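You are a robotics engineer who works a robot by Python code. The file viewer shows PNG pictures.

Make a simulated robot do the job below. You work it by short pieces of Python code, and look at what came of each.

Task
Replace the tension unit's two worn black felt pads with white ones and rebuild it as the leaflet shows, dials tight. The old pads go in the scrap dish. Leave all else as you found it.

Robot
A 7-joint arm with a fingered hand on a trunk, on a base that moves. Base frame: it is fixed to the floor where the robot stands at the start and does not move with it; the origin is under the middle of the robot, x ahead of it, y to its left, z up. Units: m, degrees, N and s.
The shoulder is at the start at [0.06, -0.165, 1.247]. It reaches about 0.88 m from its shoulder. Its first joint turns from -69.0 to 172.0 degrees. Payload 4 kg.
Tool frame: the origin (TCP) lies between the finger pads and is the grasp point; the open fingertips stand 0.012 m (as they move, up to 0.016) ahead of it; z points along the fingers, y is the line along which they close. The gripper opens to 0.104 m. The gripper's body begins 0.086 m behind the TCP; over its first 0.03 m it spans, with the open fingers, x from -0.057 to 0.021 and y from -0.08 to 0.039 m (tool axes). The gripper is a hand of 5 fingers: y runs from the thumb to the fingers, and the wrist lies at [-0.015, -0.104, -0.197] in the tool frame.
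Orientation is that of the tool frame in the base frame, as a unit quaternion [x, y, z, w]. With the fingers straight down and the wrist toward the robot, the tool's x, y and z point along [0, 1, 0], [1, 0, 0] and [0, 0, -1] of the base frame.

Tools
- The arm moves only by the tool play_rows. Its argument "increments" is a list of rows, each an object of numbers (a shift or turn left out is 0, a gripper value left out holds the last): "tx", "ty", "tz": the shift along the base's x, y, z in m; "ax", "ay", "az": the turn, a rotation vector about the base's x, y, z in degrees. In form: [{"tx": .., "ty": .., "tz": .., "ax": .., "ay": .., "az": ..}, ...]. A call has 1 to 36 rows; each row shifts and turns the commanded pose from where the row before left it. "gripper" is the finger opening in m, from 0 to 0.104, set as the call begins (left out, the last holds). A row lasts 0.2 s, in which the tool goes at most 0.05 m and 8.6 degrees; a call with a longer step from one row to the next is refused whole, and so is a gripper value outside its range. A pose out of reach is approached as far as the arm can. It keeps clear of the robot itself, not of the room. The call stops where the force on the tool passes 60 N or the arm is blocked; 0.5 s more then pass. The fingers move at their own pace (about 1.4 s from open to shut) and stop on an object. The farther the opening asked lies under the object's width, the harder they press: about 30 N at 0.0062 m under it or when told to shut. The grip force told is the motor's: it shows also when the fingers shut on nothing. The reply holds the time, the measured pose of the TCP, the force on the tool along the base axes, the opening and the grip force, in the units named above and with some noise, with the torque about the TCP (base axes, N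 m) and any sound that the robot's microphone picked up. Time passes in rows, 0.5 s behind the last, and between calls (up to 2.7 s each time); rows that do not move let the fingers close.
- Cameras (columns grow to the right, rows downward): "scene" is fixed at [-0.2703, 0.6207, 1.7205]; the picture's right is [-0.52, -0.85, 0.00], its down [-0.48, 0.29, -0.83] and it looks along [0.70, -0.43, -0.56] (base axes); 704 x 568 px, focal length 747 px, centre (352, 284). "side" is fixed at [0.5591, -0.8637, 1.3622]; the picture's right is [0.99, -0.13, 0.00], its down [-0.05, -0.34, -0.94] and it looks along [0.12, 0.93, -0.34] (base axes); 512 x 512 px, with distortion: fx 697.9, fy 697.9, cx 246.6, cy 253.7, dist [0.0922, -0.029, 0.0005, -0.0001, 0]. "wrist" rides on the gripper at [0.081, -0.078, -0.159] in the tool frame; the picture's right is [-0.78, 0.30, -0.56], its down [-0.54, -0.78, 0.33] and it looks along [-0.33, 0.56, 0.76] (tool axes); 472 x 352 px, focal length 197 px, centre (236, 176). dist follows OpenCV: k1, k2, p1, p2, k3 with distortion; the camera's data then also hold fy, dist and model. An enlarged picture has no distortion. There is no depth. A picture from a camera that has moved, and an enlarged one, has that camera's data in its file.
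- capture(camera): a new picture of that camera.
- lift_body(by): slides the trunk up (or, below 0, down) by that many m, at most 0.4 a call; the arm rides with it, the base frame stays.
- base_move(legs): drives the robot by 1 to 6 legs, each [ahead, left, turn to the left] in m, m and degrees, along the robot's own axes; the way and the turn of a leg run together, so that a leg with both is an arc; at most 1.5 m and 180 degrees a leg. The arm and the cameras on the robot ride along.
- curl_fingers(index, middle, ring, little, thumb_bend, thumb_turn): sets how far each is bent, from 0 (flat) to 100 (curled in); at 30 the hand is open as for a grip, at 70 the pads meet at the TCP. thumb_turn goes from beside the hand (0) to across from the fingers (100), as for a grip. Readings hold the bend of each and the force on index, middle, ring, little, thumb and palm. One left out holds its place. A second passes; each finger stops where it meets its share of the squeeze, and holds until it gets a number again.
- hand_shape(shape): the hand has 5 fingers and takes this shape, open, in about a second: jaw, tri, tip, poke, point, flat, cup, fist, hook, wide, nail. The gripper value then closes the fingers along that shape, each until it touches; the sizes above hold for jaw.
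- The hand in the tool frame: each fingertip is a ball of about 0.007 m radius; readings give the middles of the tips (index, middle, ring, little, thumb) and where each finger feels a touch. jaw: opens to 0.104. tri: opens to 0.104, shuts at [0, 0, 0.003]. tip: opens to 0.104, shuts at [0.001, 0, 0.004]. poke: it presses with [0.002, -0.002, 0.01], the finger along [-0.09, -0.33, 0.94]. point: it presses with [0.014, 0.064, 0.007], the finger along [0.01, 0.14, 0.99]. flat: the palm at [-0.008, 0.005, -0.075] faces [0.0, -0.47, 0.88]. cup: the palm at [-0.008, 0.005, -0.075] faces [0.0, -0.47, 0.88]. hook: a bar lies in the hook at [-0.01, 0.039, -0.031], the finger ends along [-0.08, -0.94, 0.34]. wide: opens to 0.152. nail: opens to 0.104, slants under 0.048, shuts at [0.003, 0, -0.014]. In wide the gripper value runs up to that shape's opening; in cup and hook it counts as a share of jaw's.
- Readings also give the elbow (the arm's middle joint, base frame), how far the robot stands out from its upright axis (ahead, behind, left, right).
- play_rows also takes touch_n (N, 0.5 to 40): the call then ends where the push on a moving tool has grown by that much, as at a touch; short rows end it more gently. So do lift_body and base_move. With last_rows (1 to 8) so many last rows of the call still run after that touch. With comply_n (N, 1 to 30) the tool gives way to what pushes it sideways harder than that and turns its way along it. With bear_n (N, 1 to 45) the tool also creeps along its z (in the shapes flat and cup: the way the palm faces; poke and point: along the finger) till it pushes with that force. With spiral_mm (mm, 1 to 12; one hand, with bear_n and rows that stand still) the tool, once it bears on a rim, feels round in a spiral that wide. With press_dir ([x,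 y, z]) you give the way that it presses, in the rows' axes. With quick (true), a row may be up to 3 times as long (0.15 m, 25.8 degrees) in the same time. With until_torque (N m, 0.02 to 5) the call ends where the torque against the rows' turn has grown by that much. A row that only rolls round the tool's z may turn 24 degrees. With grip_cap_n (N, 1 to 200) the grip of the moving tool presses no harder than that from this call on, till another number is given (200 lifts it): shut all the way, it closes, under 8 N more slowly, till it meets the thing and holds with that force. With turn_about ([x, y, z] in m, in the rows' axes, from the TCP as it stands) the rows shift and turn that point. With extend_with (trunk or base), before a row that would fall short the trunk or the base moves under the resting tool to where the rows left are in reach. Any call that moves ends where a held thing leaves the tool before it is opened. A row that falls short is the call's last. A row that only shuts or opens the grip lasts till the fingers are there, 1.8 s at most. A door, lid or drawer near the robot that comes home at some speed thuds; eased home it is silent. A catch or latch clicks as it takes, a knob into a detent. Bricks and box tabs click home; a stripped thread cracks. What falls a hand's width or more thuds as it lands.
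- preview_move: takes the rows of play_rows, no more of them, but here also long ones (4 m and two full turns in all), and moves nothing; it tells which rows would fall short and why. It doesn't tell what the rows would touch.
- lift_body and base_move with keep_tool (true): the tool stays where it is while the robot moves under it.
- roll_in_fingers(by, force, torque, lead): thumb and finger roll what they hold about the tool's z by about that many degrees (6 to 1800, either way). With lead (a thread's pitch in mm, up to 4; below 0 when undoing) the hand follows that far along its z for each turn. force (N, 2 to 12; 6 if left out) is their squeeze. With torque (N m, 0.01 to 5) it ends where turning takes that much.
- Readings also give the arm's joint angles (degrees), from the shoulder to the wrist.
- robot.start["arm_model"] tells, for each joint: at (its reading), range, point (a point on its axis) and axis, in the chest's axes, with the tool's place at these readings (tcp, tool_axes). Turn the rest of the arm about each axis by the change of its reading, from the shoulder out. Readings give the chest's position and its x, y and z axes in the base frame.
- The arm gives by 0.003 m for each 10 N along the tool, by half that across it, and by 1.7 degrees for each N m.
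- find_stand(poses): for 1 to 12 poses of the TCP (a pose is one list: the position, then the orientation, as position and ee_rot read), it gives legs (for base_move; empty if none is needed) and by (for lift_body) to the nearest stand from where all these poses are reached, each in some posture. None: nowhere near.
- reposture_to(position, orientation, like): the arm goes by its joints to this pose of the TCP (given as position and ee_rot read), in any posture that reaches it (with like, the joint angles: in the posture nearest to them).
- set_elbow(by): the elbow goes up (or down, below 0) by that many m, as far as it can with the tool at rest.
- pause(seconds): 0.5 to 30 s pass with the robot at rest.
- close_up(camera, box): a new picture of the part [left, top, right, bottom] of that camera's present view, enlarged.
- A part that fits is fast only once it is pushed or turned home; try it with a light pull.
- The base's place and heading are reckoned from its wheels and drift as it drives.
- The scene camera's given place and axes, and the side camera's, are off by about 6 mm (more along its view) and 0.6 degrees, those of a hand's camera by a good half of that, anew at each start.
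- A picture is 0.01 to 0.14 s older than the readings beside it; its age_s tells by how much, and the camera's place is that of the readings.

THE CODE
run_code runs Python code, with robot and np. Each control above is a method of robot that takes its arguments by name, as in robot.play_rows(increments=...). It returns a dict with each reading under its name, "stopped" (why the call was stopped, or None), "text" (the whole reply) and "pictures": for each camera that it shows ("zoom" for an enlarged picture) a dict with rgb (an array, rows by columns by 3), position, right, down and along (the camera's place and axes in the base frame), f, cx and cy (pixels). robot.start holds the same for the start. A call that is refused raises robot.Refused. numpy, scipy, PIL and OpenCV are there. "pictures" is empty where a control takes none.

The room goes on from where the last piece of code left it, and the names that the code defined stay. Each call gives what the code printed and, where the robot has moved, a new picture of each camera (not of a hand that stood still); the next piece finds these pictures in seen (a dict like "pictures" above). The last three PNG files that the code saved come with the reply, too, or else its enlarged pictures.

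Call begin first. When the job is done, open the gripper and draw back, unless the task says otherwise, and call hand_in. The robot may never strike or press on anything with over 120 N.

Request:
begin()

```text
The code runs in /workdir/runs/start0.
time_s: 0.0
position: [0.4883, -0.4309, 1.0969]
ee_rot: [0.707, 0.708, 0.0, -0.001]
contact_force: [-0.3, -0.4, 0.0]
torque: [-0.01, -0.02, 0.0]
width: 0.1036
grip_force: 0.0
shape: jaw
bend: [30.0, 30.0, 30.0, 30.0, 30.0, 97.0]
finger forces: [0.0, 0.1, 0.0, 0.1, 0.1, 0.1]
fingertips: [[0.0063, 0.0579, 0.0025], [-0.0106, 0.0592, 0.0045], [-0.0278, 0.0595, 0.0002], [-0.0424, 0.0569, -0.0184], [0.0001, -0.0592, 0.0026]]
joint angles: [68.2, 91.5, -60.2, 106.4, 82.4, -62.0, 17.1]
elbow: [0.0691, -0.5026, 1.2542]
trunk travel left (down, up): [-0.742, 0.168]
robot x, y, heading: [0.0005, -0.0027, 0.1]
stands out: [0.565, 0.24, 0.24, 0.57]
chest position: [0.0019, -0.0053, 1.2477]
chest axes: [[1.0, 0.0, -0.0014], [0.0, 1.0, 0.0041], [0.0014, -0.0041, 1.0]]
at 0 s; pictures: scene, wrist, side
```

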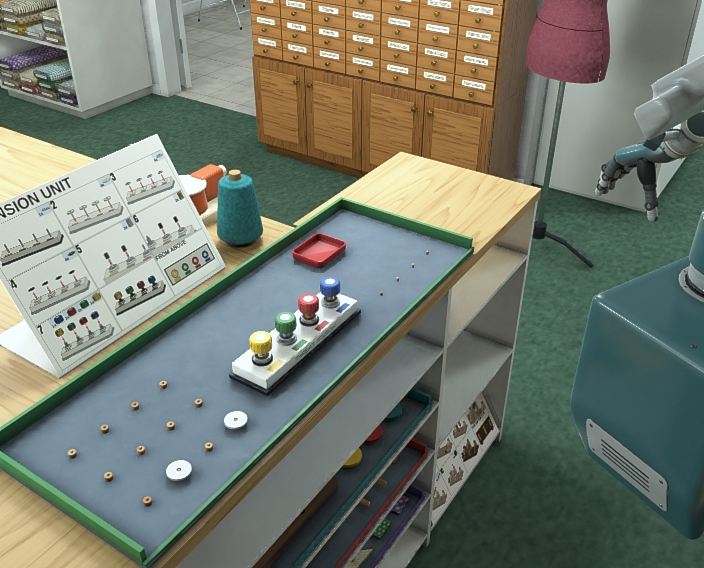

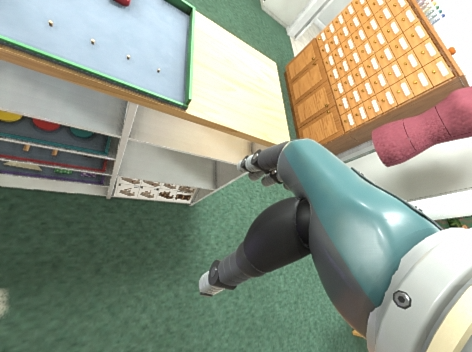

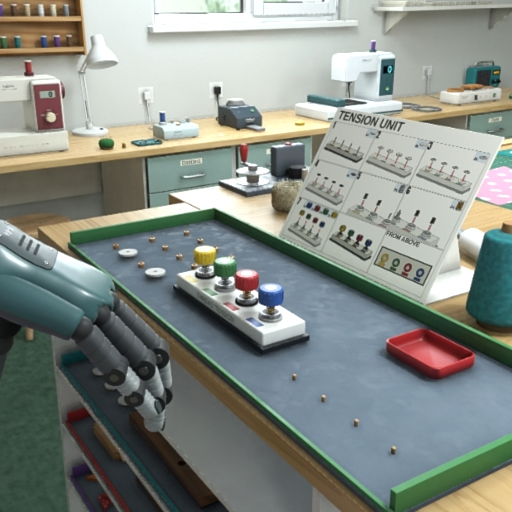

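```python
from PIL import Image
def save(p,name): Image.fromarray(np.asarray(p['rgb']).astype(np.uint8)).save(name)
r=robot.close_up(camera='side',box=[275,100,505,310]); print(r['text']); save(r['pictures']['zoom'],'a.png')
r=robot.close_up(camera='scene',box=[0,125,240,385]); save(r['pictures']['zoom'],'b.png')
r=robot.close_up(camera='side',box=[165,225,325,365]); save(r['pictures']['zoom'],'c.png')
print({k:v for k,v in r['pictures']['zoom'].items() if k!='rgb'}, r['pictures']['zoom']['rgb'].shape)
print(robot.start.keys()); print(robot.start['arm_model'])
```

```text
2.26 times; it has an f, cx and cy of its own
{'position': array([ 0.5591, -0.8637,  1.3622]), 'right': array([ 0.9911, -0.1329,  0.    ]), 'down': array([-0.0452, -0.337 , -0.9404]), 'along': array([ 0.125 ,  0.9321, -0.34  ]), 'f': 2235.7, 'cx': 260.9, 'cy': 124.1, 'age_s': 0.045} (512, 512, 3)
dict_keys(['stopped', 'text', 'time_s', 'position', 'ee_rot', 'contact_force', 'torque', 'width', 'grip_force', 'shape', 'bend', 'finger forces', 'fingertips', 'joint angles', 'elbow', 'trunk travel left (down, up)', 'robot x, y, heading', 'stands out', 'chest position', 'chest axes', 'pictures', 'arm_model'])
{'at': [68.24, 91.52, -60.17, 106.41, 82.37, -61.96, 17.08], 'range': [[-66.0, 170.0], [-23.0, 147.0], [-147.0, 147.0], [2.0, 144.0], [-164.0, 164.0], [-115.0, 115.0], [-172.0, 172.0]], 'point': [[0.0583, -0.0899, 0.0004], [0.0583, -0.1599, 0.0006], [0.0558, -0.2618, 0.0021], [0.0697, -0.5002, 0.0082], [0.1727, -0.4928, 0.0228], [0.3808, -0.4361, 0.0516], [0.414, -0.4364, 0.0077]], 'axis': [[0.0, -1.0, 0.0041], [-0.3694, -0.0038, -0.9293], [-0.0247, -0.9996, 0.0139], [-0.1415, 0.0173, 0.9898], [0.9563, 0.2608, 0.1322], [0.2348, -0.9544, 0.1844], [0.6033, -0.0057, -0.7975]], 'slides': [False, False, False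, False, False, False, False], 'tcp': [0.4856, -0.4225, -0.1456], 'tool_axes': [[-0.0006, 1.0, -0.0076], [1.0, 0.0006, 0.0019], [0.0019, -0.0076, -1.0]]}
at 0 s; pictures: a.png, b.png, c.png
```

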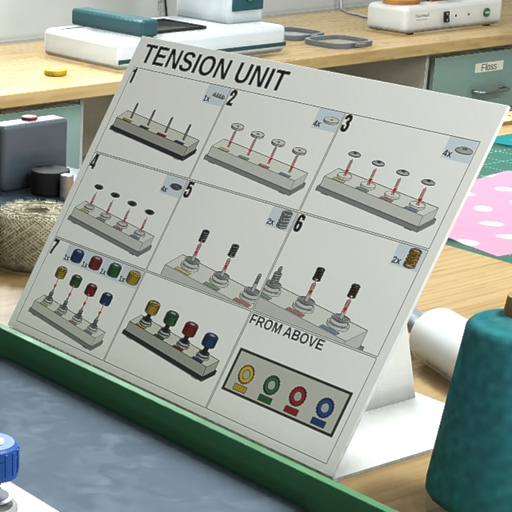

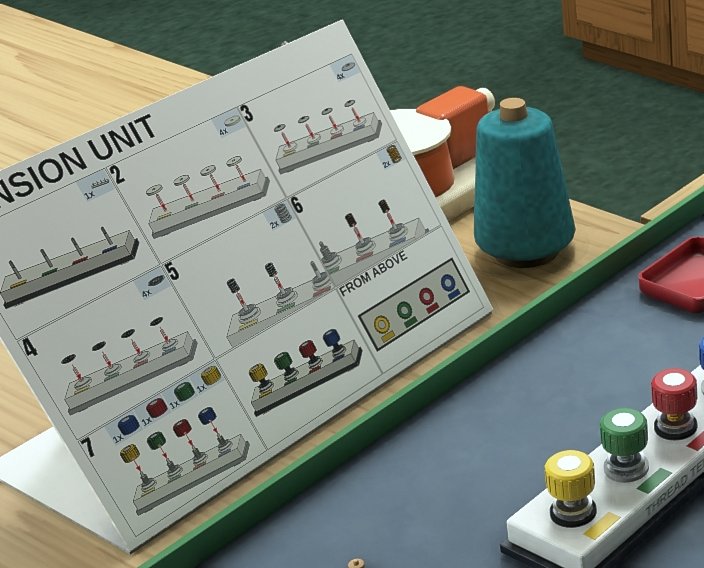

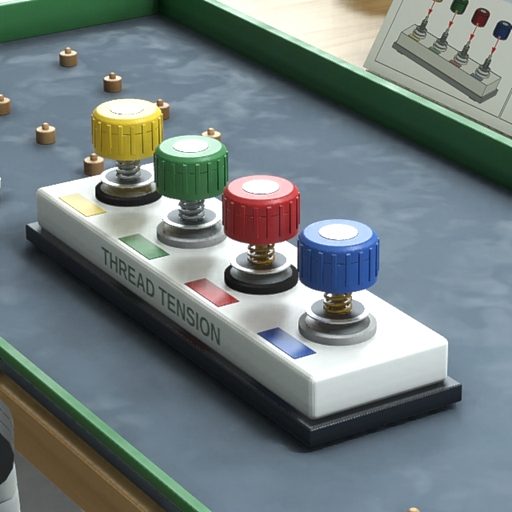

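```python
def zoom(cam,box,name=None):
    r=robot.close_up(camera=cam,box=[int(round(b)) for b in box]); p=r['pictures']['zoom']
    if name: save(p,name)
    return p
def tile(ps,name,cols=2):
    ims=[np.asarray(p['rgb'] if isinstance(p,dict) else p).astype(np.uint8) for p in ps]
    h=max(i.shape[0] for i in ims); w=max(i.shape[1] for i in ims)
    rows=(len(ims)+cols-1)//cols
    o=np.zeros((rows*h,cols*w,3),np.uint8)
    for k,i in enumerate(ims): o[(k//cols)*h:(k//cols)*h+i.shape[0],(k%cols)*w:(k%cols)*w+i.shape[1]]=i
    Image.fromarray(o).save(name)
tile([zoom('side',b) for b in ([345,115,430,200],[410,135,495,220],[295,150,380,235],[385,175,470,260])],'a.png')
tile([zoom('side',b) for b in ([185,235,245,295],[232,262,292,322],[105,220,195,290],[280,365,410,465])],'b.png')
tile([zoom('scene',b) for b in ([235,295,330,380],[280,265,370,345],[150,400,260,490],[55,370,225,515])],'c.png')
```

```text
at 0 s; pictures: a.png, b.png, c.png
```

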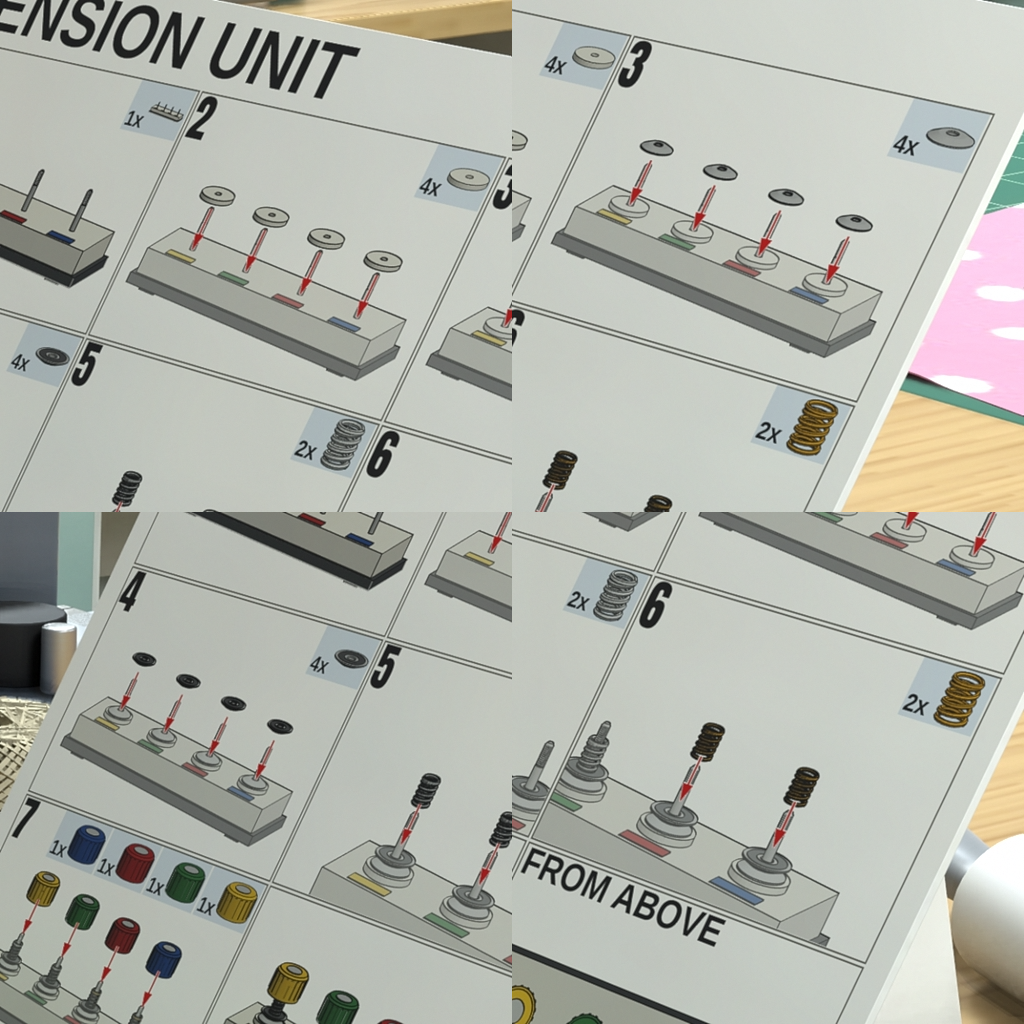

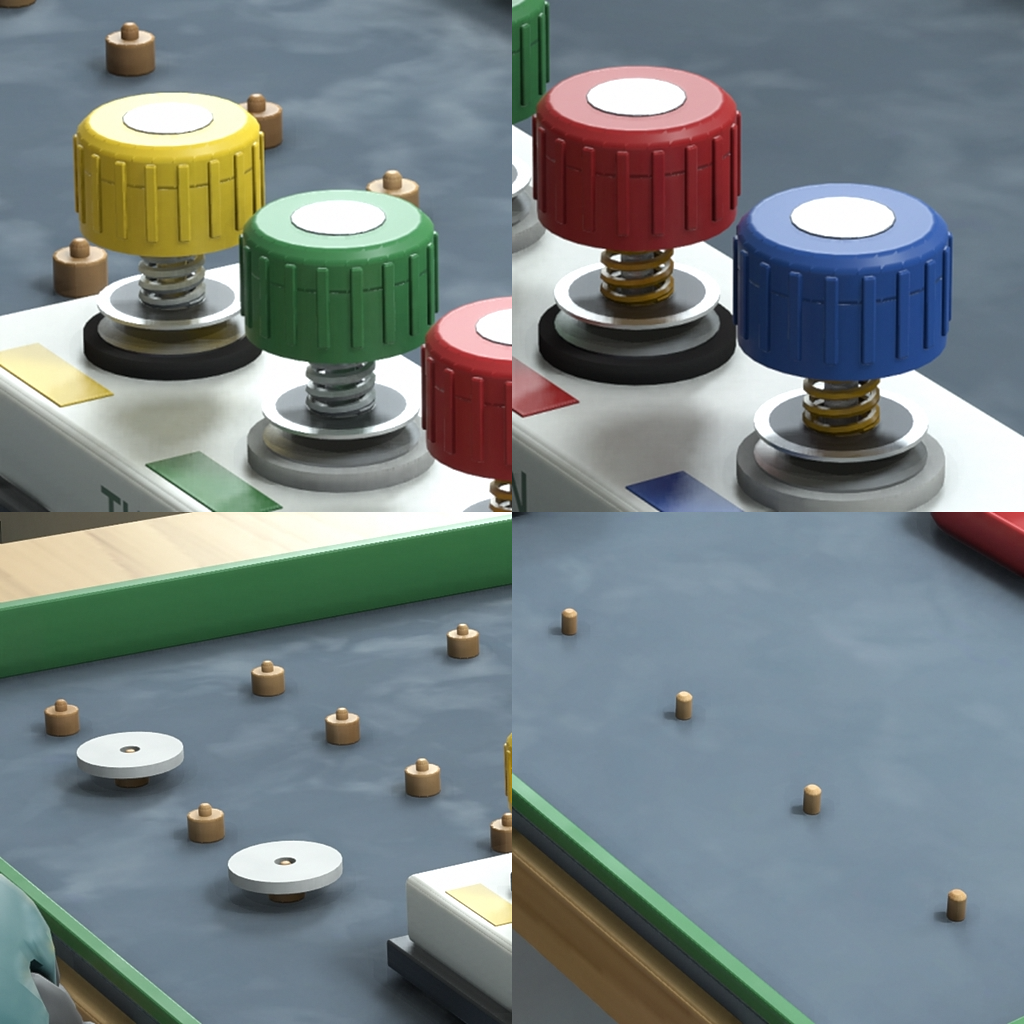

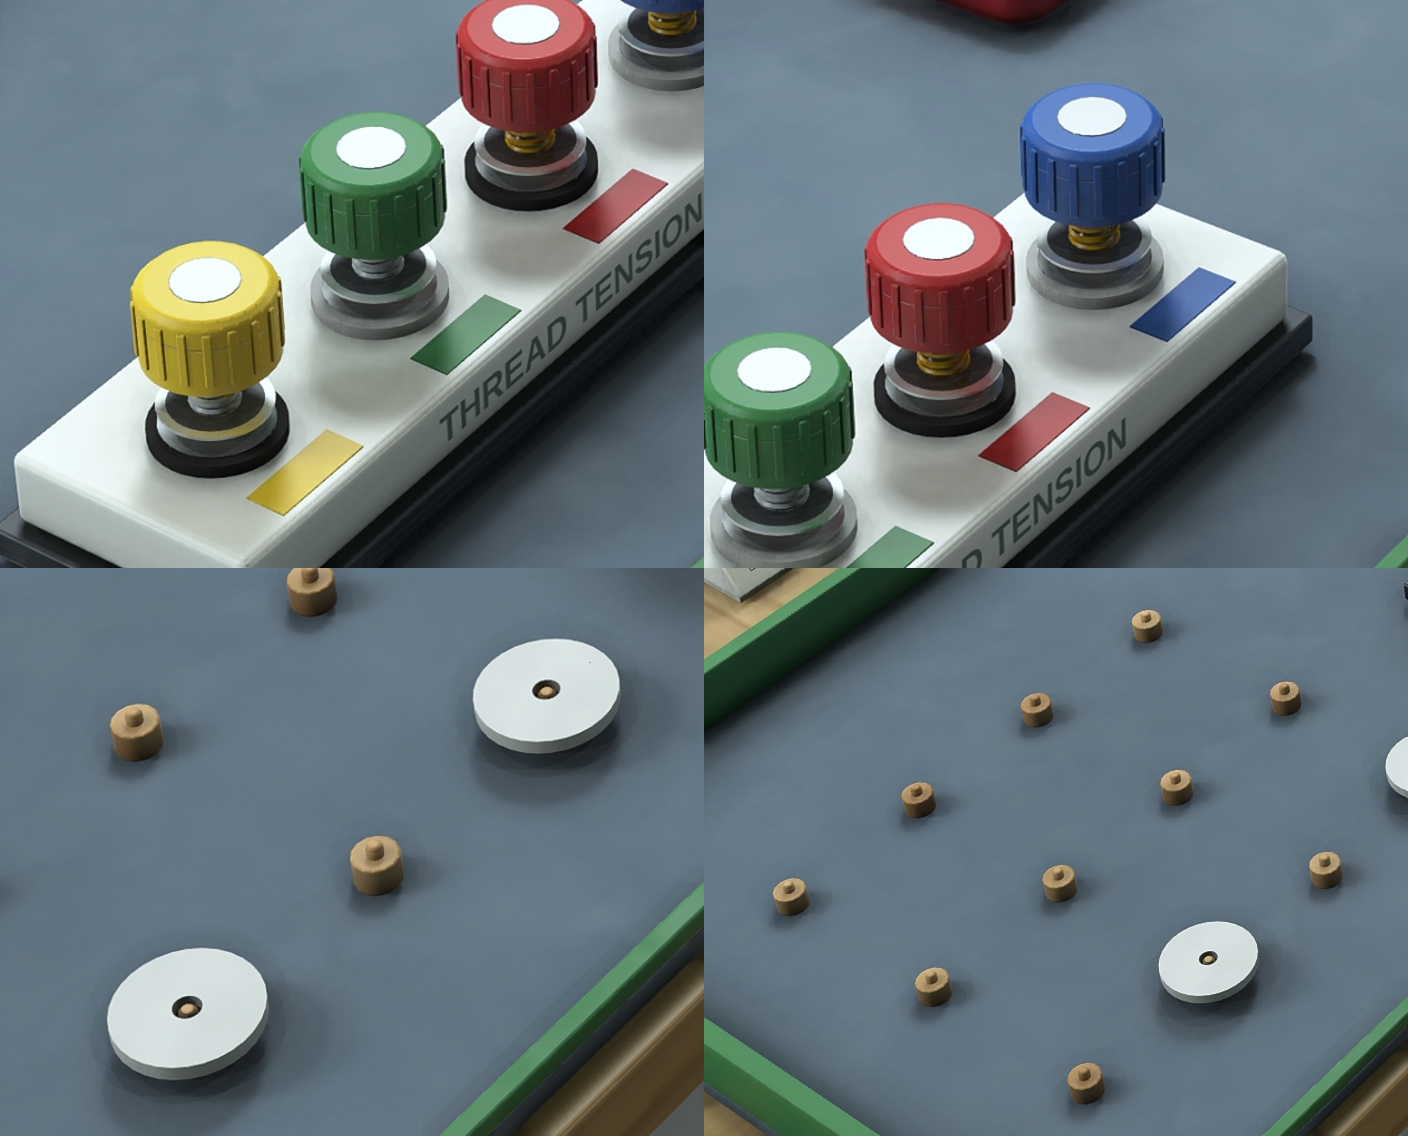

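```python
import cv2
from scipy.spatial.transform import Rotation as Rot
from scipy.optimize import least_squares
for c,p in robot.start['pictures'].items(): print(c,{k:v for k,v in p.items() if k!='rgb'})
def ray(p,u,v):
    d=np.array(p['along'])+np.array(p['right'])*(u-p['cx'])/p['f']+np.array(p['down'])*(v-p['cy'])/p['f']
    return np.array(p['position']),d/np.linalg.norm(d)
def proj(p,X):
    d=np.array(X)-p['position']; z=d@p['along']
    return np.stack([p['cx']+p['f']*(d@p['right'])/z,p['cy']+p['f']*(d@p['down'])/z],-1)
def tri(rs):
    A=np.zeros((3,3));b=np.zeros(3)
    for o,d in rs:
        M=np.eye(3)-np.outer(d,d);A+=M;b+=M@o
    X=np.linalg.solve(A,b)
    return X,[np.linalg.norm(np.cross(X-o,d)) for o,d in rs]
def onz(p,u,v,z):
    o,d=ray(p,u,v);return o+d*(z-o[2])/d[2]
s1=zoom('side',[185,235,245,295]);s2=zoom('side',[232,262,292,322]);s3=zoom('side',[105,220,195,290]);s4=zoom('side',[280,365,410,465])
c1=zoom('scene',[235,295,330,380]);c2=zoom('scene',[280,265,370,345]);c3=zoom('scene',[150,400,260,490]);c4=zoom('scene',[55,370,225,515])
for n,a,b in [('Y',(s1,168,118),(c1,205,279)),('G',(s1,338,217),(c1,371,147)),('R',(s2,124,97),(c2,234,239)),('B',(s2,330,217),(c2,387,116)),
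  ('W1',(s3,285,349),(c3,546,121)),('W2',(s3,130,237),(c3,187,439))]:
    print(n,tri([ray(*a),ray(*b)]))
```

```text
scene {'position': array([-0.2703,  0.6207,  1.7205]), 'right': array([-0.5208, -0.8537,  0.    ]), 'down': array([-0.4817,  0.2938, -0.8256]), 'along': array([ 0.7048, -0.43  , -0.5642]), 'f': 746.9, 'cx': 352.0, 'cy': 284.0, 'age_s': 0.021}
wrist {'position': array([ 0.4097, -0.3501,  1.2552]), 'right': array([ 0.2972, -0.7766,  0.5554]), 'down': array([-0.7769, -0.5349, -0.3321]), 'along': array([ 0.555 , -0.3329, -0.7623]), 'f': 197.3, 'cx': 236.0, 'cy': 176.0, 'age_s': 0.029}
side {'position': array([ 0.5591, -0.8637,  1.3622]), 'right': array([ 0.9911, -0.1329,  0.    ]), 'down': array([-0.0452, -0.337 , -0.9404]), 'along': array([ 0.125 ,  0.9321, -0.34  ]), 'f': 697.9, 'cx': 246.6, 'cy': 253.7, 'fy': 697.9, 'dist': array([ 0.0922, -0.029 ,  0.0005, -0.0001,  0.    ]), 'model': 'radial', 'age_s': 0.045}
Y (array([0.63260567, 0.24928665, 0.96350704]), [np.float64(0.006371407530341687), np.float64(0.006371407530341715)])
G (array([0.66024004, 0.18957002, 0.96306206]), [np.float64(0.006518740417601173), np.float64(0.006518740417601138)])
R (array([0.68800194, 0.12992944, 0.96237952]), [np.float64(0.006593640322465586), np.float64(0.006593640322465516)])
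B (array([0.7158183 , 0.07008284, 0.9620161 ]), [np.float64(0.006610289922778), np.float64(0.006610289922778234)])
W1 (array([0.54745319, 0.33814392, 0.89342269]), [np.float64(0.005895030359404217), np.float64(0.005895030359404284)])
W2 (array([0.4956403 , 0.45050483, 0.89412817]), [np.float64(0.005891194207520051), np.float64(0.005891194207519951)])
at 0 s; pictures: 022_zoom.png, 023_zoom.png, 024_zoom.png
```

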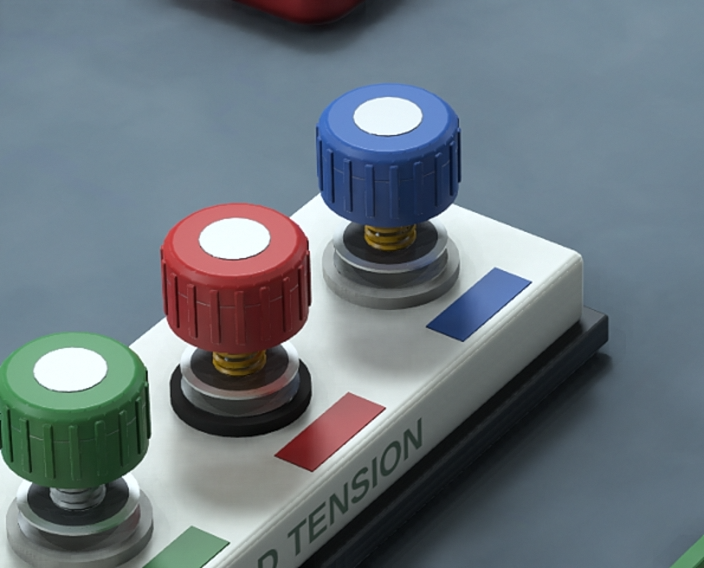

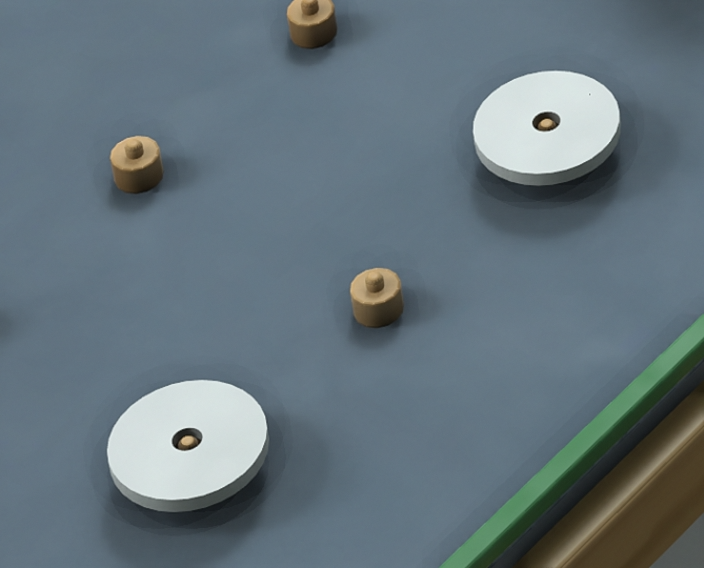

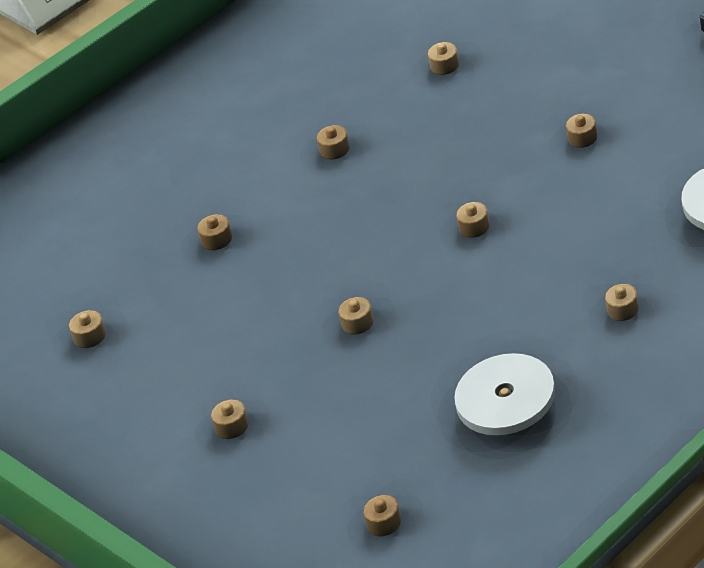

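```python
sc=robot.start['pictures']['scene']
for n,a,b in [('sp1',(s4,57,97),(sc,381,293)),('sp4',(s4,445,379),(sc,427.5,251))]:
    print(n,tri([ray(*a),ray(*b)]))
Z0=0.886
for n,uv in dict(dish=(319,250),edge1=(147,560),edge2=(472,248),back1=(0,450),back2=(343,207),tabcorner=(540,187),sp1=(381,295),sp2=(397,280),sp3=(413,266),sp4=(427,253),p1=(163,384),p4=(72,453),p12=(147,501),W1=(235,420),Ytop=(260,338),leaf1=(65,375),leaf2=(224,270)).items():
    X=onz(sc,*uv,Z0 if n!='Ytop' else 0.97); print(n,X.round(3), 'n,u', round(X[0]*.907+X[1]*.42,3), round(-X[0]*.42+X[1]*.907,3))
def quat(yaw):  # fingers down, tool y heading yaw
    y=np.array([np.cos(np.radians(yaw)),np.sin(np.radians(yaw)),0]);z=np.array([0,0,-1.]);x=np.cross(y,z)
    return Rot.from_matrix(np.c_[x,y,z]).as_quat()
pts=[(0.632,0.249,0.92),(0.632,0.249,1.03),(0.688,0.13,0.92),(0.688,0.13,1.03),(0.547,0.338,0.89),(0.496,0.45,0.89),(0.7,-0.09,0.89),(0.83,0.0,0.92),(0.61,0.37,0.89),(0.58,0.43,0.89)]
for yaw in (25,45,65,0):
    r=robot.find_stand(poses=[list(p)+list(quat(yaw)) for p in pts]); print(yaw,r['text'])
```

```text
sp1 (array([ 0.7280483 , -0.05022388,  0.88501693]), [np.float64(0.007098997380307043), np.float64(0.007098997380306971)])
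sp4 (array([ 0.80741657, -0.22118755,  0.88410314]), [np.float64(0.006625576936976062), np.float64(0.006625576936976092)])
dish [ 0.918 -0.022  0.886] n,u 0.823 -0.406
edge1 [0.373 0.537 0.886] n,u 0.564 0.331
edge2 [ 0.755 -0.304  0.886] n,u 0.557 -0.593
back1 [0.671 0.663 0.886] n,u 0.887 0.319
back2 [ 1.055 -0.163  0.886] n,u 0.888 -0.591
tabcorner [ 0.892 -0.627  0.886] n,u 0.546 -0.943
sp1 [ 0.711 -0.044  0.886] n,u 0.626 -0.338
sp2 [ 0.737 -0.099  0.886] n,u 0.627 -0.4
sp3 [ 0.763 -0.156  0.886] n,u 0.626 -0.462
sp4 [ 0.789 -0.211  0.886] n,u 0.627 -0.522
p1 [0.685 0.405 0.886] n,u 0.791 0.08
p4 [0.609 0.572 0.886] n,u 0.792 0.263
p12 [0.464 0.506 0.886] n,u 0.634 0.264
W1 [0.546 0.337 0.886] n,u 0.637 0.077
Ytop [0.613 0.255 0.97 ] n,u 0.663 -0.026
leaf1 [0.792 0.538 0.886] n,u 0.944 0.155
leaf2 [0.951 0.181 0.886] n,u 0.939 -0.235
25 legs: [[0.15, 0.15, 0.0]]
by: 0.0
45 legs: [[0.225, 0.075, 0.0]]
by: 0.0
65 legs: [[0.225, 0.075, 0.0]]
by: 0.0
0 legs: [[0.15, 0.15, 0.0]]
by: 0.0
at 0 s; pictures: scene, wrist, side
```

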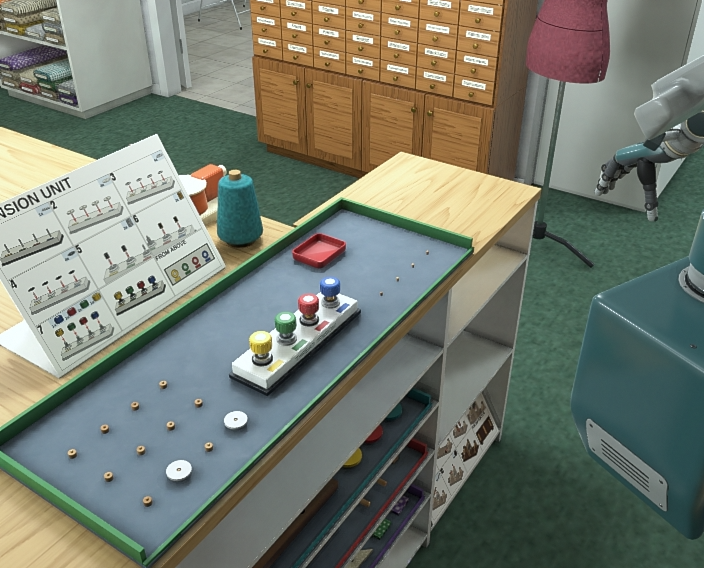

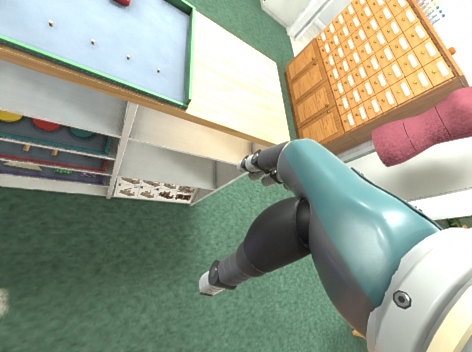

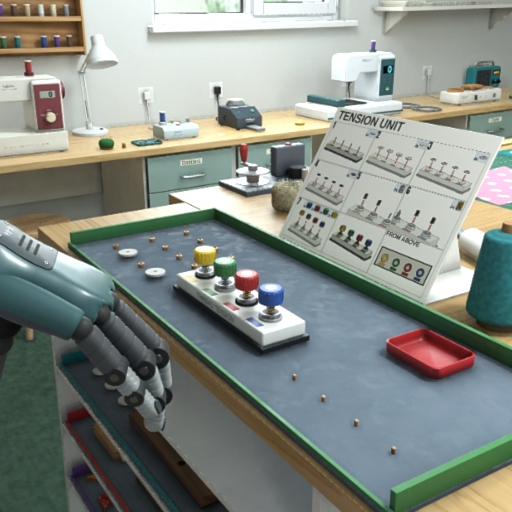

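```python
r=robot.base_move(legs=[[0,0,25],[0.16,-0.01,0]]); print(r['text'])
```

```text
time_s: 3.3
position: [0.7685, -0.1458, 1.0964]
ee_rot: [0.547, 0.837, -0.001, -0.001]
contact_force: [-0.3, 1.0, -0.5]
torque: [-0.04, -0.03, -0.01]
width: 0.1039
grip_force: 0.1
shape: jaw
bend: [30.0, 30.0, 30.0, 30.0, 30.0, 97.0]
finger forces: [0.0, 0.0, 0.1, 0.0, 0.0, 0.1]
fingertips: [[0.0063, 0.0579, 0.0025], [-0.0106, 0.0592, 0.0045], [-0.0278, 0.0595, 0.0002], [-0.0424, 0.0569, -0.0184], [0.0001, -0.0592, 0.0026]]
joint angles: [68.2, 91.4, -60.2, 106.3, 82.5, -62.0, 17.0]
elbow: [0.4153, -0.3839, 1.2554]
trunk travel left (down, up): [-0.742, 0.168]
robot x, y, heading: [0.1476, 0.0573, 23.8]
stands out: [0.566, 0.24, 0.24, 0.57]
chest position: [0.1504, 0.0508, 1.247]
chest axes: [[0.9161, 0.4009, -0.0019], [-0.4009, 0.9161, 0.0042], [0.0034, -0.003, 1.0]]
at 3 s; pictures: scene, wrist, side
```

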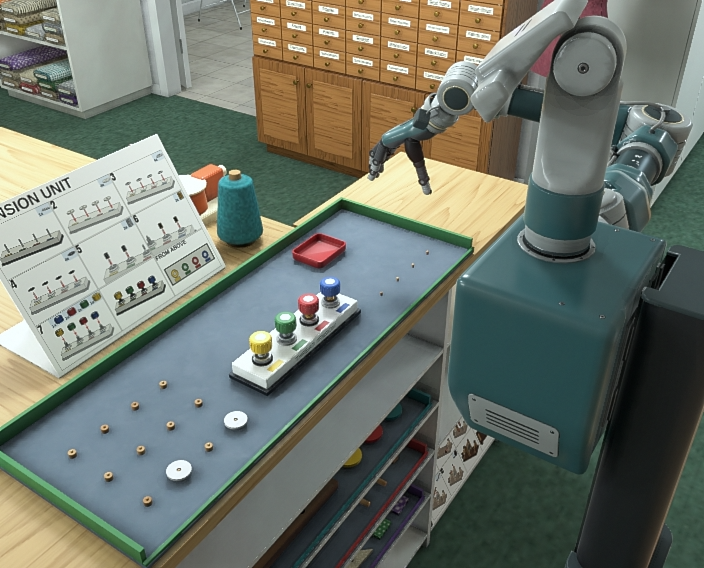

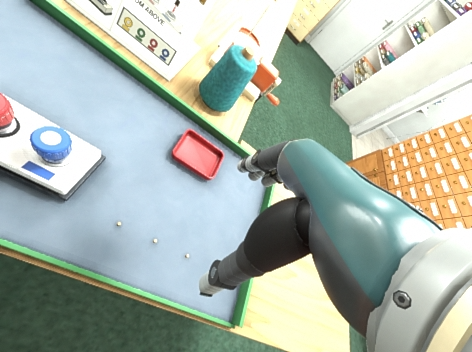

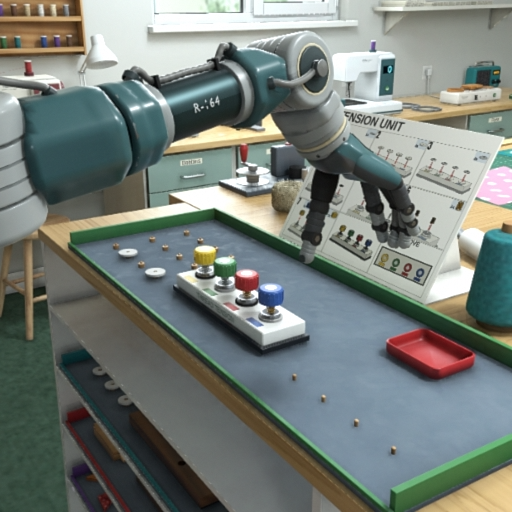

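```python
np.set_printoptions(precision=4,suppress=True,linewidth=160)
S={'r':r}
def upd(r):
    S['r']=r
    if r.get('stopped'): print('STOPPED:',r['stopped'])
    return r
def pos(): return np.array(S['r']['position'])
def rot(): return Rot.from_quat(S['r']['ee_rot'])
def brief(r=None):
    r=r or S['r']
    print('p',np.array(r['position']),'F',r['contact_force'],'T',r['torque'],'w',r['width'],'g',r['grip_force'],'ff',r['finger forces'],'tips',r['fingertips'][0],r['fingertips'][4])
def rows_to(p,R=None,step=0.03,astep=7,p0=None,R0=None):
    p0=pos() if p0 is None else p0; R0=rot() if R0 is None else R0
    d=np.array(p)-p0
    a=np.zeros(3) if R is None else (R*R0.inv()).as_rotvec(degrees=True)
    n=max(1,int(np.ceil(max(np.linalg.norm(d)/step,np.linalg.norm(a)/astep))))
    return [dict(tx=d[0]/n,ty=d[1]/n,tz=d[2]/n,ax=a[0]/n,ay=a[1]/n,az=a[2]/n) for _ in range(n)]
def RY(yaw): return Rot.from_quat(quat(yaw))
def grip(w,n=1,**k): return upd(robot.play_rows(increments=[{}]*n,gripper=w,**k))
def around(cam,X,half):
    p=robot.start['pictures'][cam]
    u,v=proj(p,X)
    if cam=='side':
        x,y=(u-p['cx'])/p['f'],(v-p['cy'])/p['f'];r2=x*x+y*y;k=1+0.0922*r2-0.029*r2*r2
        u,v=p['cx']+p['f']*x*k,p['cy']+p['f']*y*k
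    H,W=p['rgb'].shape[:2]; hx=half*W/H
    u=np.clip(u,hx,W-hx);v=np.clip(v,half,H-half)
    return zoom(cam,[u-hx,v-half,u+hx,v+half])
ims=[]
for sh in ('tip','nail'):
    upd(robot.hand_shape(shape=sh))
    for w in (0.045,0.03,0.012):
        r=grip(w); print(sh,w,r['width'],r['bend'],r['fingertips'])
        if w!=0.045:
            ims.append(around('side',pos()+[0,0,0.02],60))
    S[sh]=zoom('wrist',[130,110,330,260])
tile(ims,'a.png');tile([S['tip'],S['nail']],'b.png')
print(r['text'])
```

```text
tip 0.045 0.0455 [52.0, 93.0, 95.0, 96.0, 53.0, 100.0] [[0.0001, 0.0303, 0.0043], [-0.0092, -0.0043, -0.0469], [-0.0246, -0.0069, -0.0548], [-0.0362, -0.0083, -0.0613], [0.0001, -0.0311, 0.0031]]
tip 0.03 0.0289 [59.0, 93.0, 95.0, 96.0, 60.0, 100.0] [[0.0, 0.0212, 0.0041], [-0.0092, -0.0043, -0.0469], [-0.0252, -0.0071, -0.0546], [-0.0361, -0.0079, -0.0621], [-0.0008, -0.0219, 0.0029]]
tip 0.012 0.0132 [65.0, 93.0, 95.0, 96.0, 65.0, 100.0] [[0.0008, 0.0125, 0.0043], [-0.0094, -0.0034, -0.0472], [-0.0252, -0.0071, -0.0546], [-0.0361, -0.0079, -0.0621], [0.0002, -0.014, 0.003]]
nail 0.045 0.0435 [62.0, 93.0, 95.0, 96.0, 40.0, 100.0] [[0.0006, 0.0288, -0.0141], [-0.0092, -0.0042, -0.047], [-0.0252, -0.0071, -0.0546], [-0.0356, -0.0081, -0.0616], [0.0011, -0.0308, -0.0143]]
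nail 0.03 0.0307 [70.0, 93.0, 95.0, 96.0, 50.0, 100.0] [[0.0021, 0.0222, -0.0134], [-0.0092, -0.0042, -0.047], [-0.0252, -0.0071, -0.0546], [-0.0372, -0.0077, -0.0621], [0.0025, -0.0226, -0.015]]
nail 0.012 0.0115 [74.0, 93.0, 95.0, 96.0, 50.0, 100.0] [[0.0037, 0.0135, -0.0139], [-0.0092, -0.0042, -0.047], [-0.0252, -0.0071, -0.0546], [-0.0358, -0.0075, -0.0621], [0.0033, -0.0146, -0.0156]]
time_s: 14.2
position: [0.765, -0.1447, 1.0971]
ee_rot: [0.547, 0.837, 0.0, -0.001]
contact_force: [-1.0, -0.2, 0.6]
mean force: [0.04, 0.02, 0.17]
torque: [-0.01, -0.01, -0.04]
width: 0.0115
grip_force: 0.0
shape: nail
bend: [74.0, 93.0, 95.0, 96.0, 50.0, 100.0]
finger forces: [0.1, 0.0, 0.0, 0.0, 0.0, 0.0]
fingertips: [[0.0037, 0.0135, -0.0139], [-0.0092, -0.0042, -0.047], [-0.0252, -0.0071, -0.0546], [-0.0358, -0.0075, -0.0621], [0.0033, -0.0146, -0.0156]]
joint angles: [68.2, 91.6, -60.1, 106.7, 82.3, -62.1, 17.4]
elbow: [0.4138, -0.3797, 1.2551]
joints allow a turn about the tool's z of: [80.0, -170.0]
trunk travel left (down, up): [-0.742, 0.168]
robot x, y, heading: [0.1479, 0.0574, 23.8]
stands out: [0.544, 0.24, 0.24, 0.57]
chest position: [0.15, 0.0507, 1.247]
chest axes: [[0.9162, 0.4006, -0.0013], [-0.4006, 0.9162, 0.0041], [0.0029, -0.0032, 1.0]]
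at 14 s; pictures: scene, wrist, side, a.png, b.png
```

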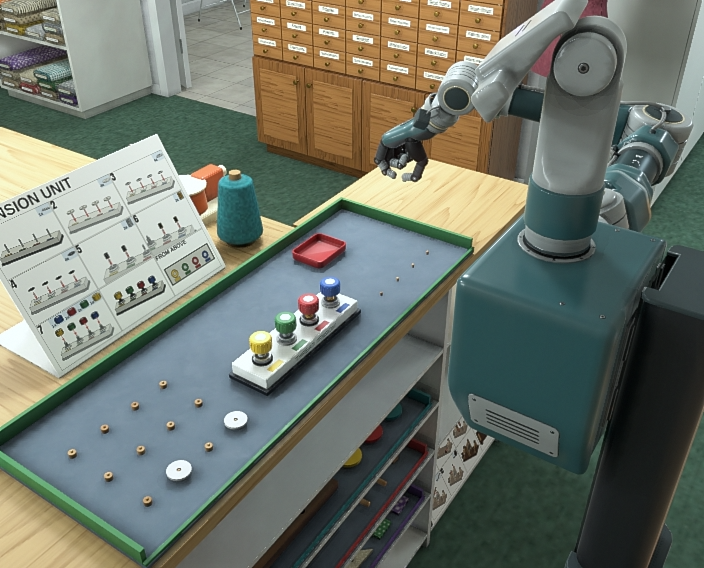

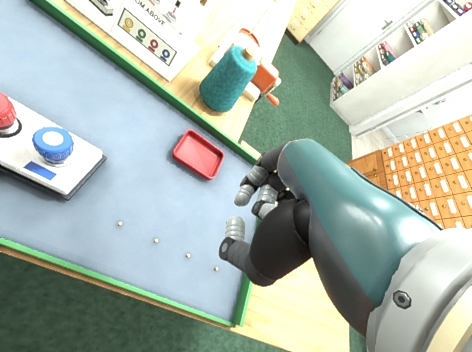

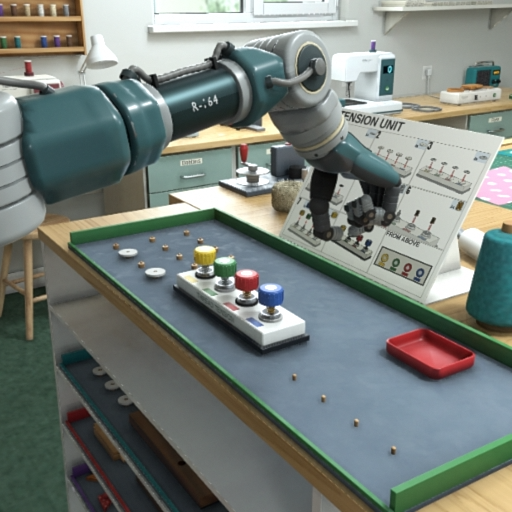

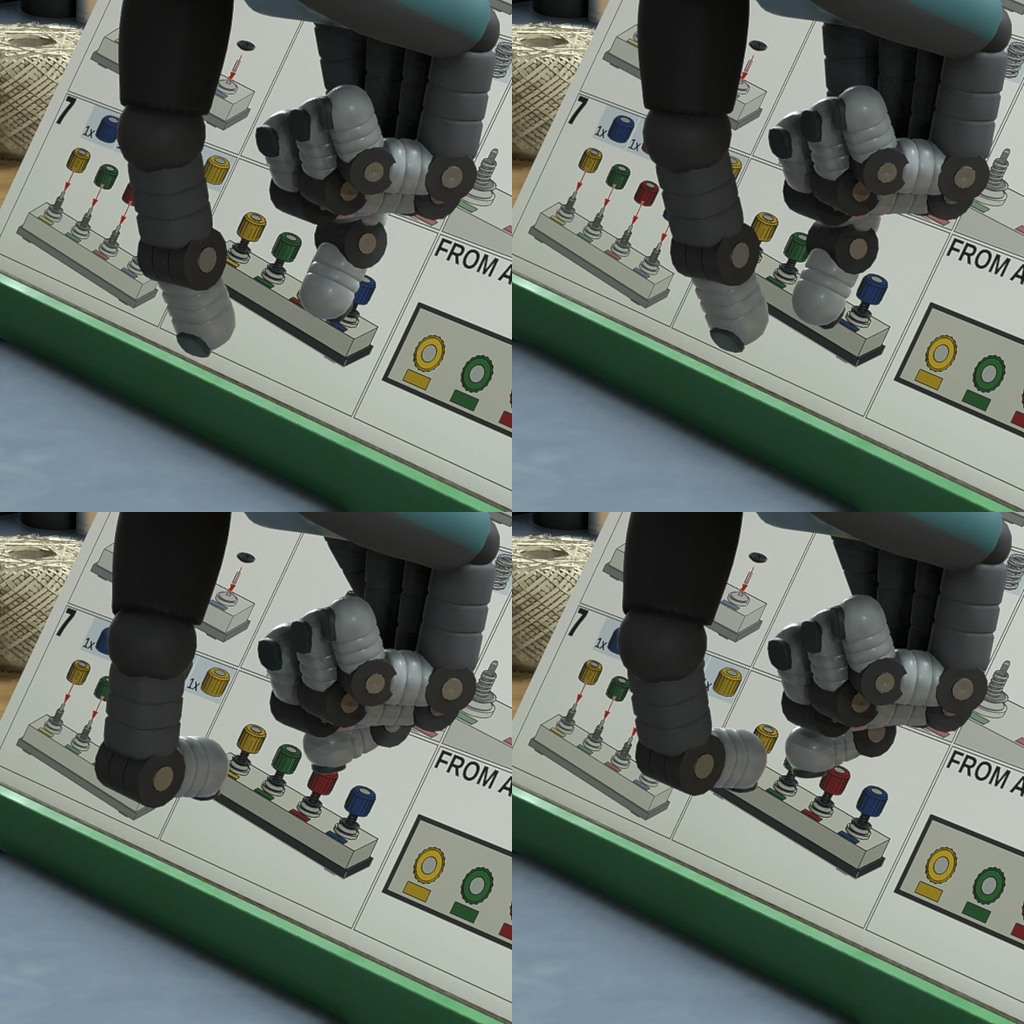

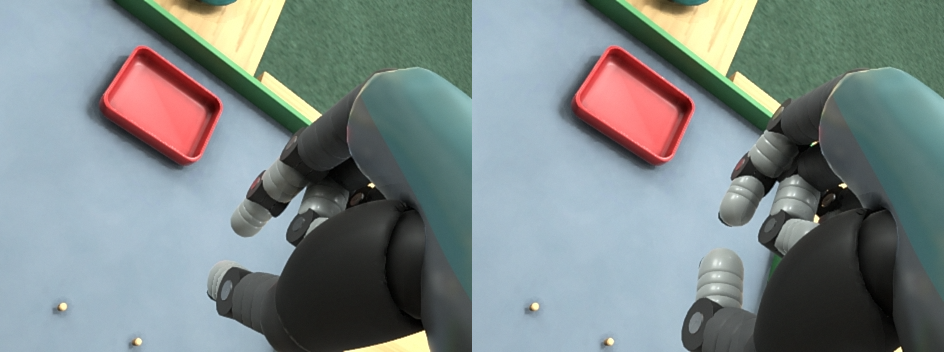

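```python
upd(robot.hand_shape(shape='tip')); grip(0.055)
N=np.array([np.cos(np.radians(25)),np.sin(np.radians(25)),0]);U=np.array([-N[1],N[0],0]);Z=np.array([0,0,1.])
def nu(n,u,z): return N*n+U*u+Z*z
def tonu(X): return np.array([X@N,X@U,X[2]])
def go(p,R=None,step=0.03,tail=1,**k):
    rows=rows_to(p,R,step)+[{}]*tail
    while len(rows)>36:
        upd(robot.play_rows(increments=rows[:30],**k)); rows=rows[30:]
        if S['r']['stopped']: return S['r']
    return upd(robot.play_rows(increments=rows,**k))
R25=RY(25)
tgt=nu(0.68,-0.09,1.06)
print(robot.preview_move(increments=rows_to(tgt,R25))['text'])
r=go(tgt,R25); print(tgt, r['text'])
for i in range(5):
    r=upd(robot.pause(seconds=0.5)); print(r['position'],r['ee_rot'],r['chest position'],r['mean force'] if 'mean force' in r else r['contact_force'])
p=robot.capture(camera='wrist')['pictures']['wrist']; print({k:v for k,v in p.items() if k!='rgb'})
zoom('wrist',[120,110,320,290],'a.png')
```

```text
every row is in reach
fingertips at the last pose, as now bent (base frame): [[0.686, 0.22, 1.056], [0.655, 0.196, 1.107], [0.659, 0.18, 1.115], [0.663, 0.17, 1.122], [0.623, 0.191, 1.057]]
[0.6543 0.2058 1.06  ] time_s: 19.9
position: [0.6535, 0.2056, 1.0595]
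ee_rot: [0.537, 0.843, -0.001, -0.001]
contact_force: [-1.0, -0.6, 0.4]
torque: [-0.02, -0.05, 0.01]
width: 0.0525
grip_force: 0.0
shape: tip
bend: [48.0, 93.0, 95.0, 96.0, 50.0, 100.0]
finger forces: [0.0, 0.0, 0.0, 0.0, 0.0, 0.0]
fingertips: [[0.0002, 0.0338, 0.0042], [-0.0092, -0.0042, -0.047], [-0.0252, -0.0071, -0.0546], [-0.0358, -0.0075, -0.0621], [-0.0002, -0.0351, 0.0031]]
joint angles: [73.4, 40.7, -68.7, 118.9, 48.4, -92.4, 68.1]
elbow: [0.5873, -0.1604, 1.1778]
joints allow a turn about the tool's z of: [110.0, -220.0]
trunk travel left (down, up): [-0.742, 0.168]
robot x, y, heading: [0.1479, 0.0574, 23.8]
stands out: [0.581, 0.24, 0.24, 0.449]
chest position: [0.151, 0.0528, 1.2478]
chest axes: [[0.9163, 0.4006, -0.0025], [-0.4005, 0.9163, 0.0024], [0.0033, -0.0012, 1.0]]
[0.6535, 0.2051, 1.0597] [0.537, 0.843, -0.001, -0.001] [0.1509, 0.0529, 1.2478] [-0.24, 0.14, 0.13]
[0.6535, 0.2052, 1.0598] [0.537, 0.843, -0.001, -0.001] [0.151, 0.053, 1.2478] [0.04, 0.75, -0.15]
[0.6535, 0.2053, 1.0599] [0.537, 0.843, -0.001, -0.001] [0.151, 0.053, 1.2478] [0.3, -0.26, 0.27]
[0.6535, 0.2053, 1.0598] [0.537, 0.843, -0.001, -0.001] [0.151, 0.053, 1.2478] [-0.2, -0.1, 0.02]
[0.6535, 0.2053, 1.0598] [0.537, 0.843, -0.001, -0.001] [0.151, 0.053, 1.2478] [0.01, 0.15, 0.04]
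{'position': array([0.5493, 0.2471, 1.2191]), 'right': array([ 0.6   , -0.5767,  0.5546]), 'down': array([-0.4769, -0.8143, -0.3308]), 'along': array([ 0.6424, -0.0659, -0.7635]), 'f': 197.3, 'cx': 236.0, 'cy': 176.0, 'age_s': 0.037}
at 22 s; pictures: scene, wrist, side, a.png
```

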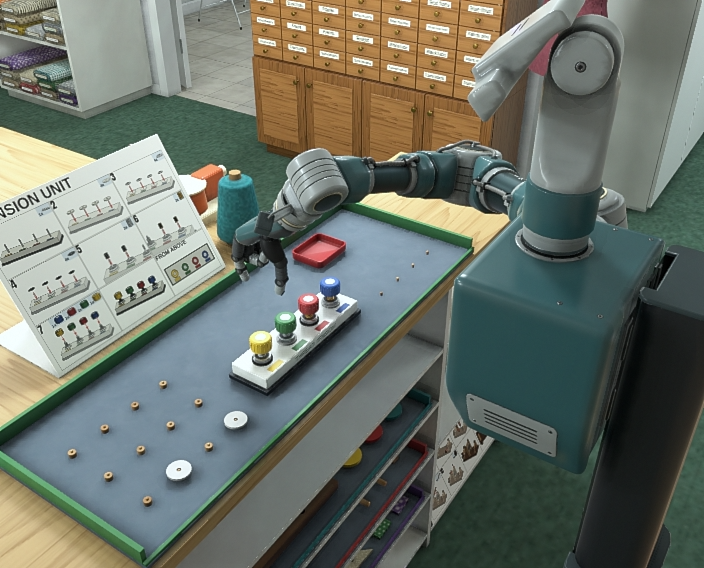

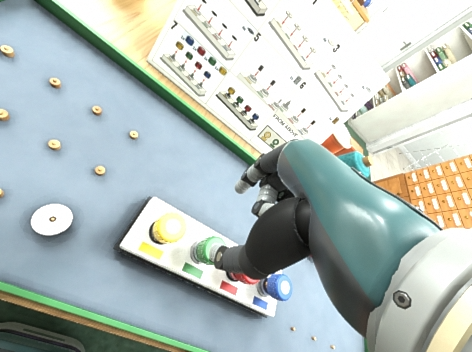

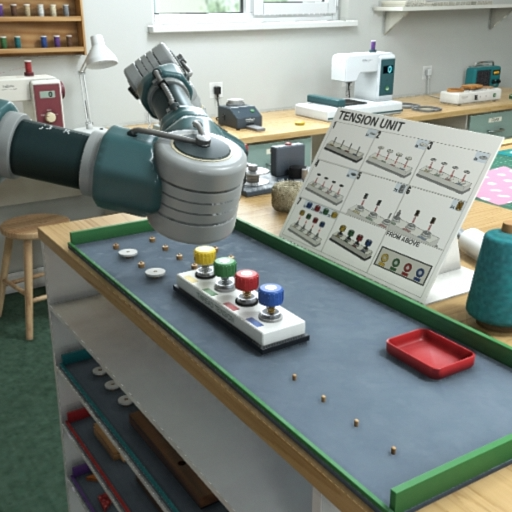

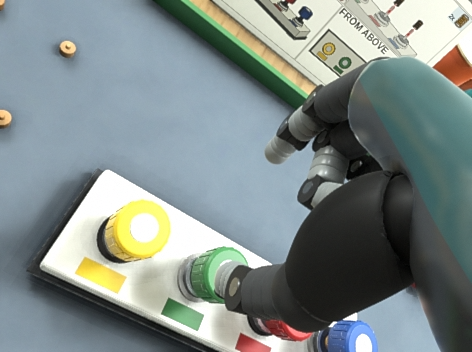

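```python
r=upd(robot.set_elbow(by=0.15)); print(r['text'])
```

```text
time_s: 23.9
position: [0.6533, 0.2059, 1.0595]
ee_rot: [0.537, 0.843, -0.001, -0.002]
contact_force: [0.2, -0.1, 0.8]
torque: [-0.03, -0.02, 0.0]
width: 0.0525
grip_force: 0.0
shape: tip
bend: [48.0, 93.0, 95.0, 96.0, 50.0, 100.0]
finger forces: [0.1, 0.0, 0.0, 0.1, 0.0, 0.0]
fingertips: [[0.0002, 0.0338, 0.0042], [-0.0092, -0.0042, -0.047], [-0.0252, -0.0071, -0.0546], [-0.0358, -0.0075, -0.0621], [-0.0002, -0.0351, 0.0031]]
joint angles: [107.8, 41.3, -108.9, 118.8, 60.8, -69.9, 83.9]
elbow: [0.5846, -0.1651, 1.3238]
trunk travel left (down, up): [-0.742, 0.168]
robot x, y, heading: [0.1479, 0.0574, 23.8]
stands out: [0.581, 0.24, 0.24, 0.45]
chest position: [0.1506, 0.0532, 1.2476]
chest axes: [[0.9162, 0.4006, -0.0024], [-0.4006, 0.9162, 0.0021], [0.003, -0.0009, 1.0]]
at 24 s; pictures: scene, wrist, side
```

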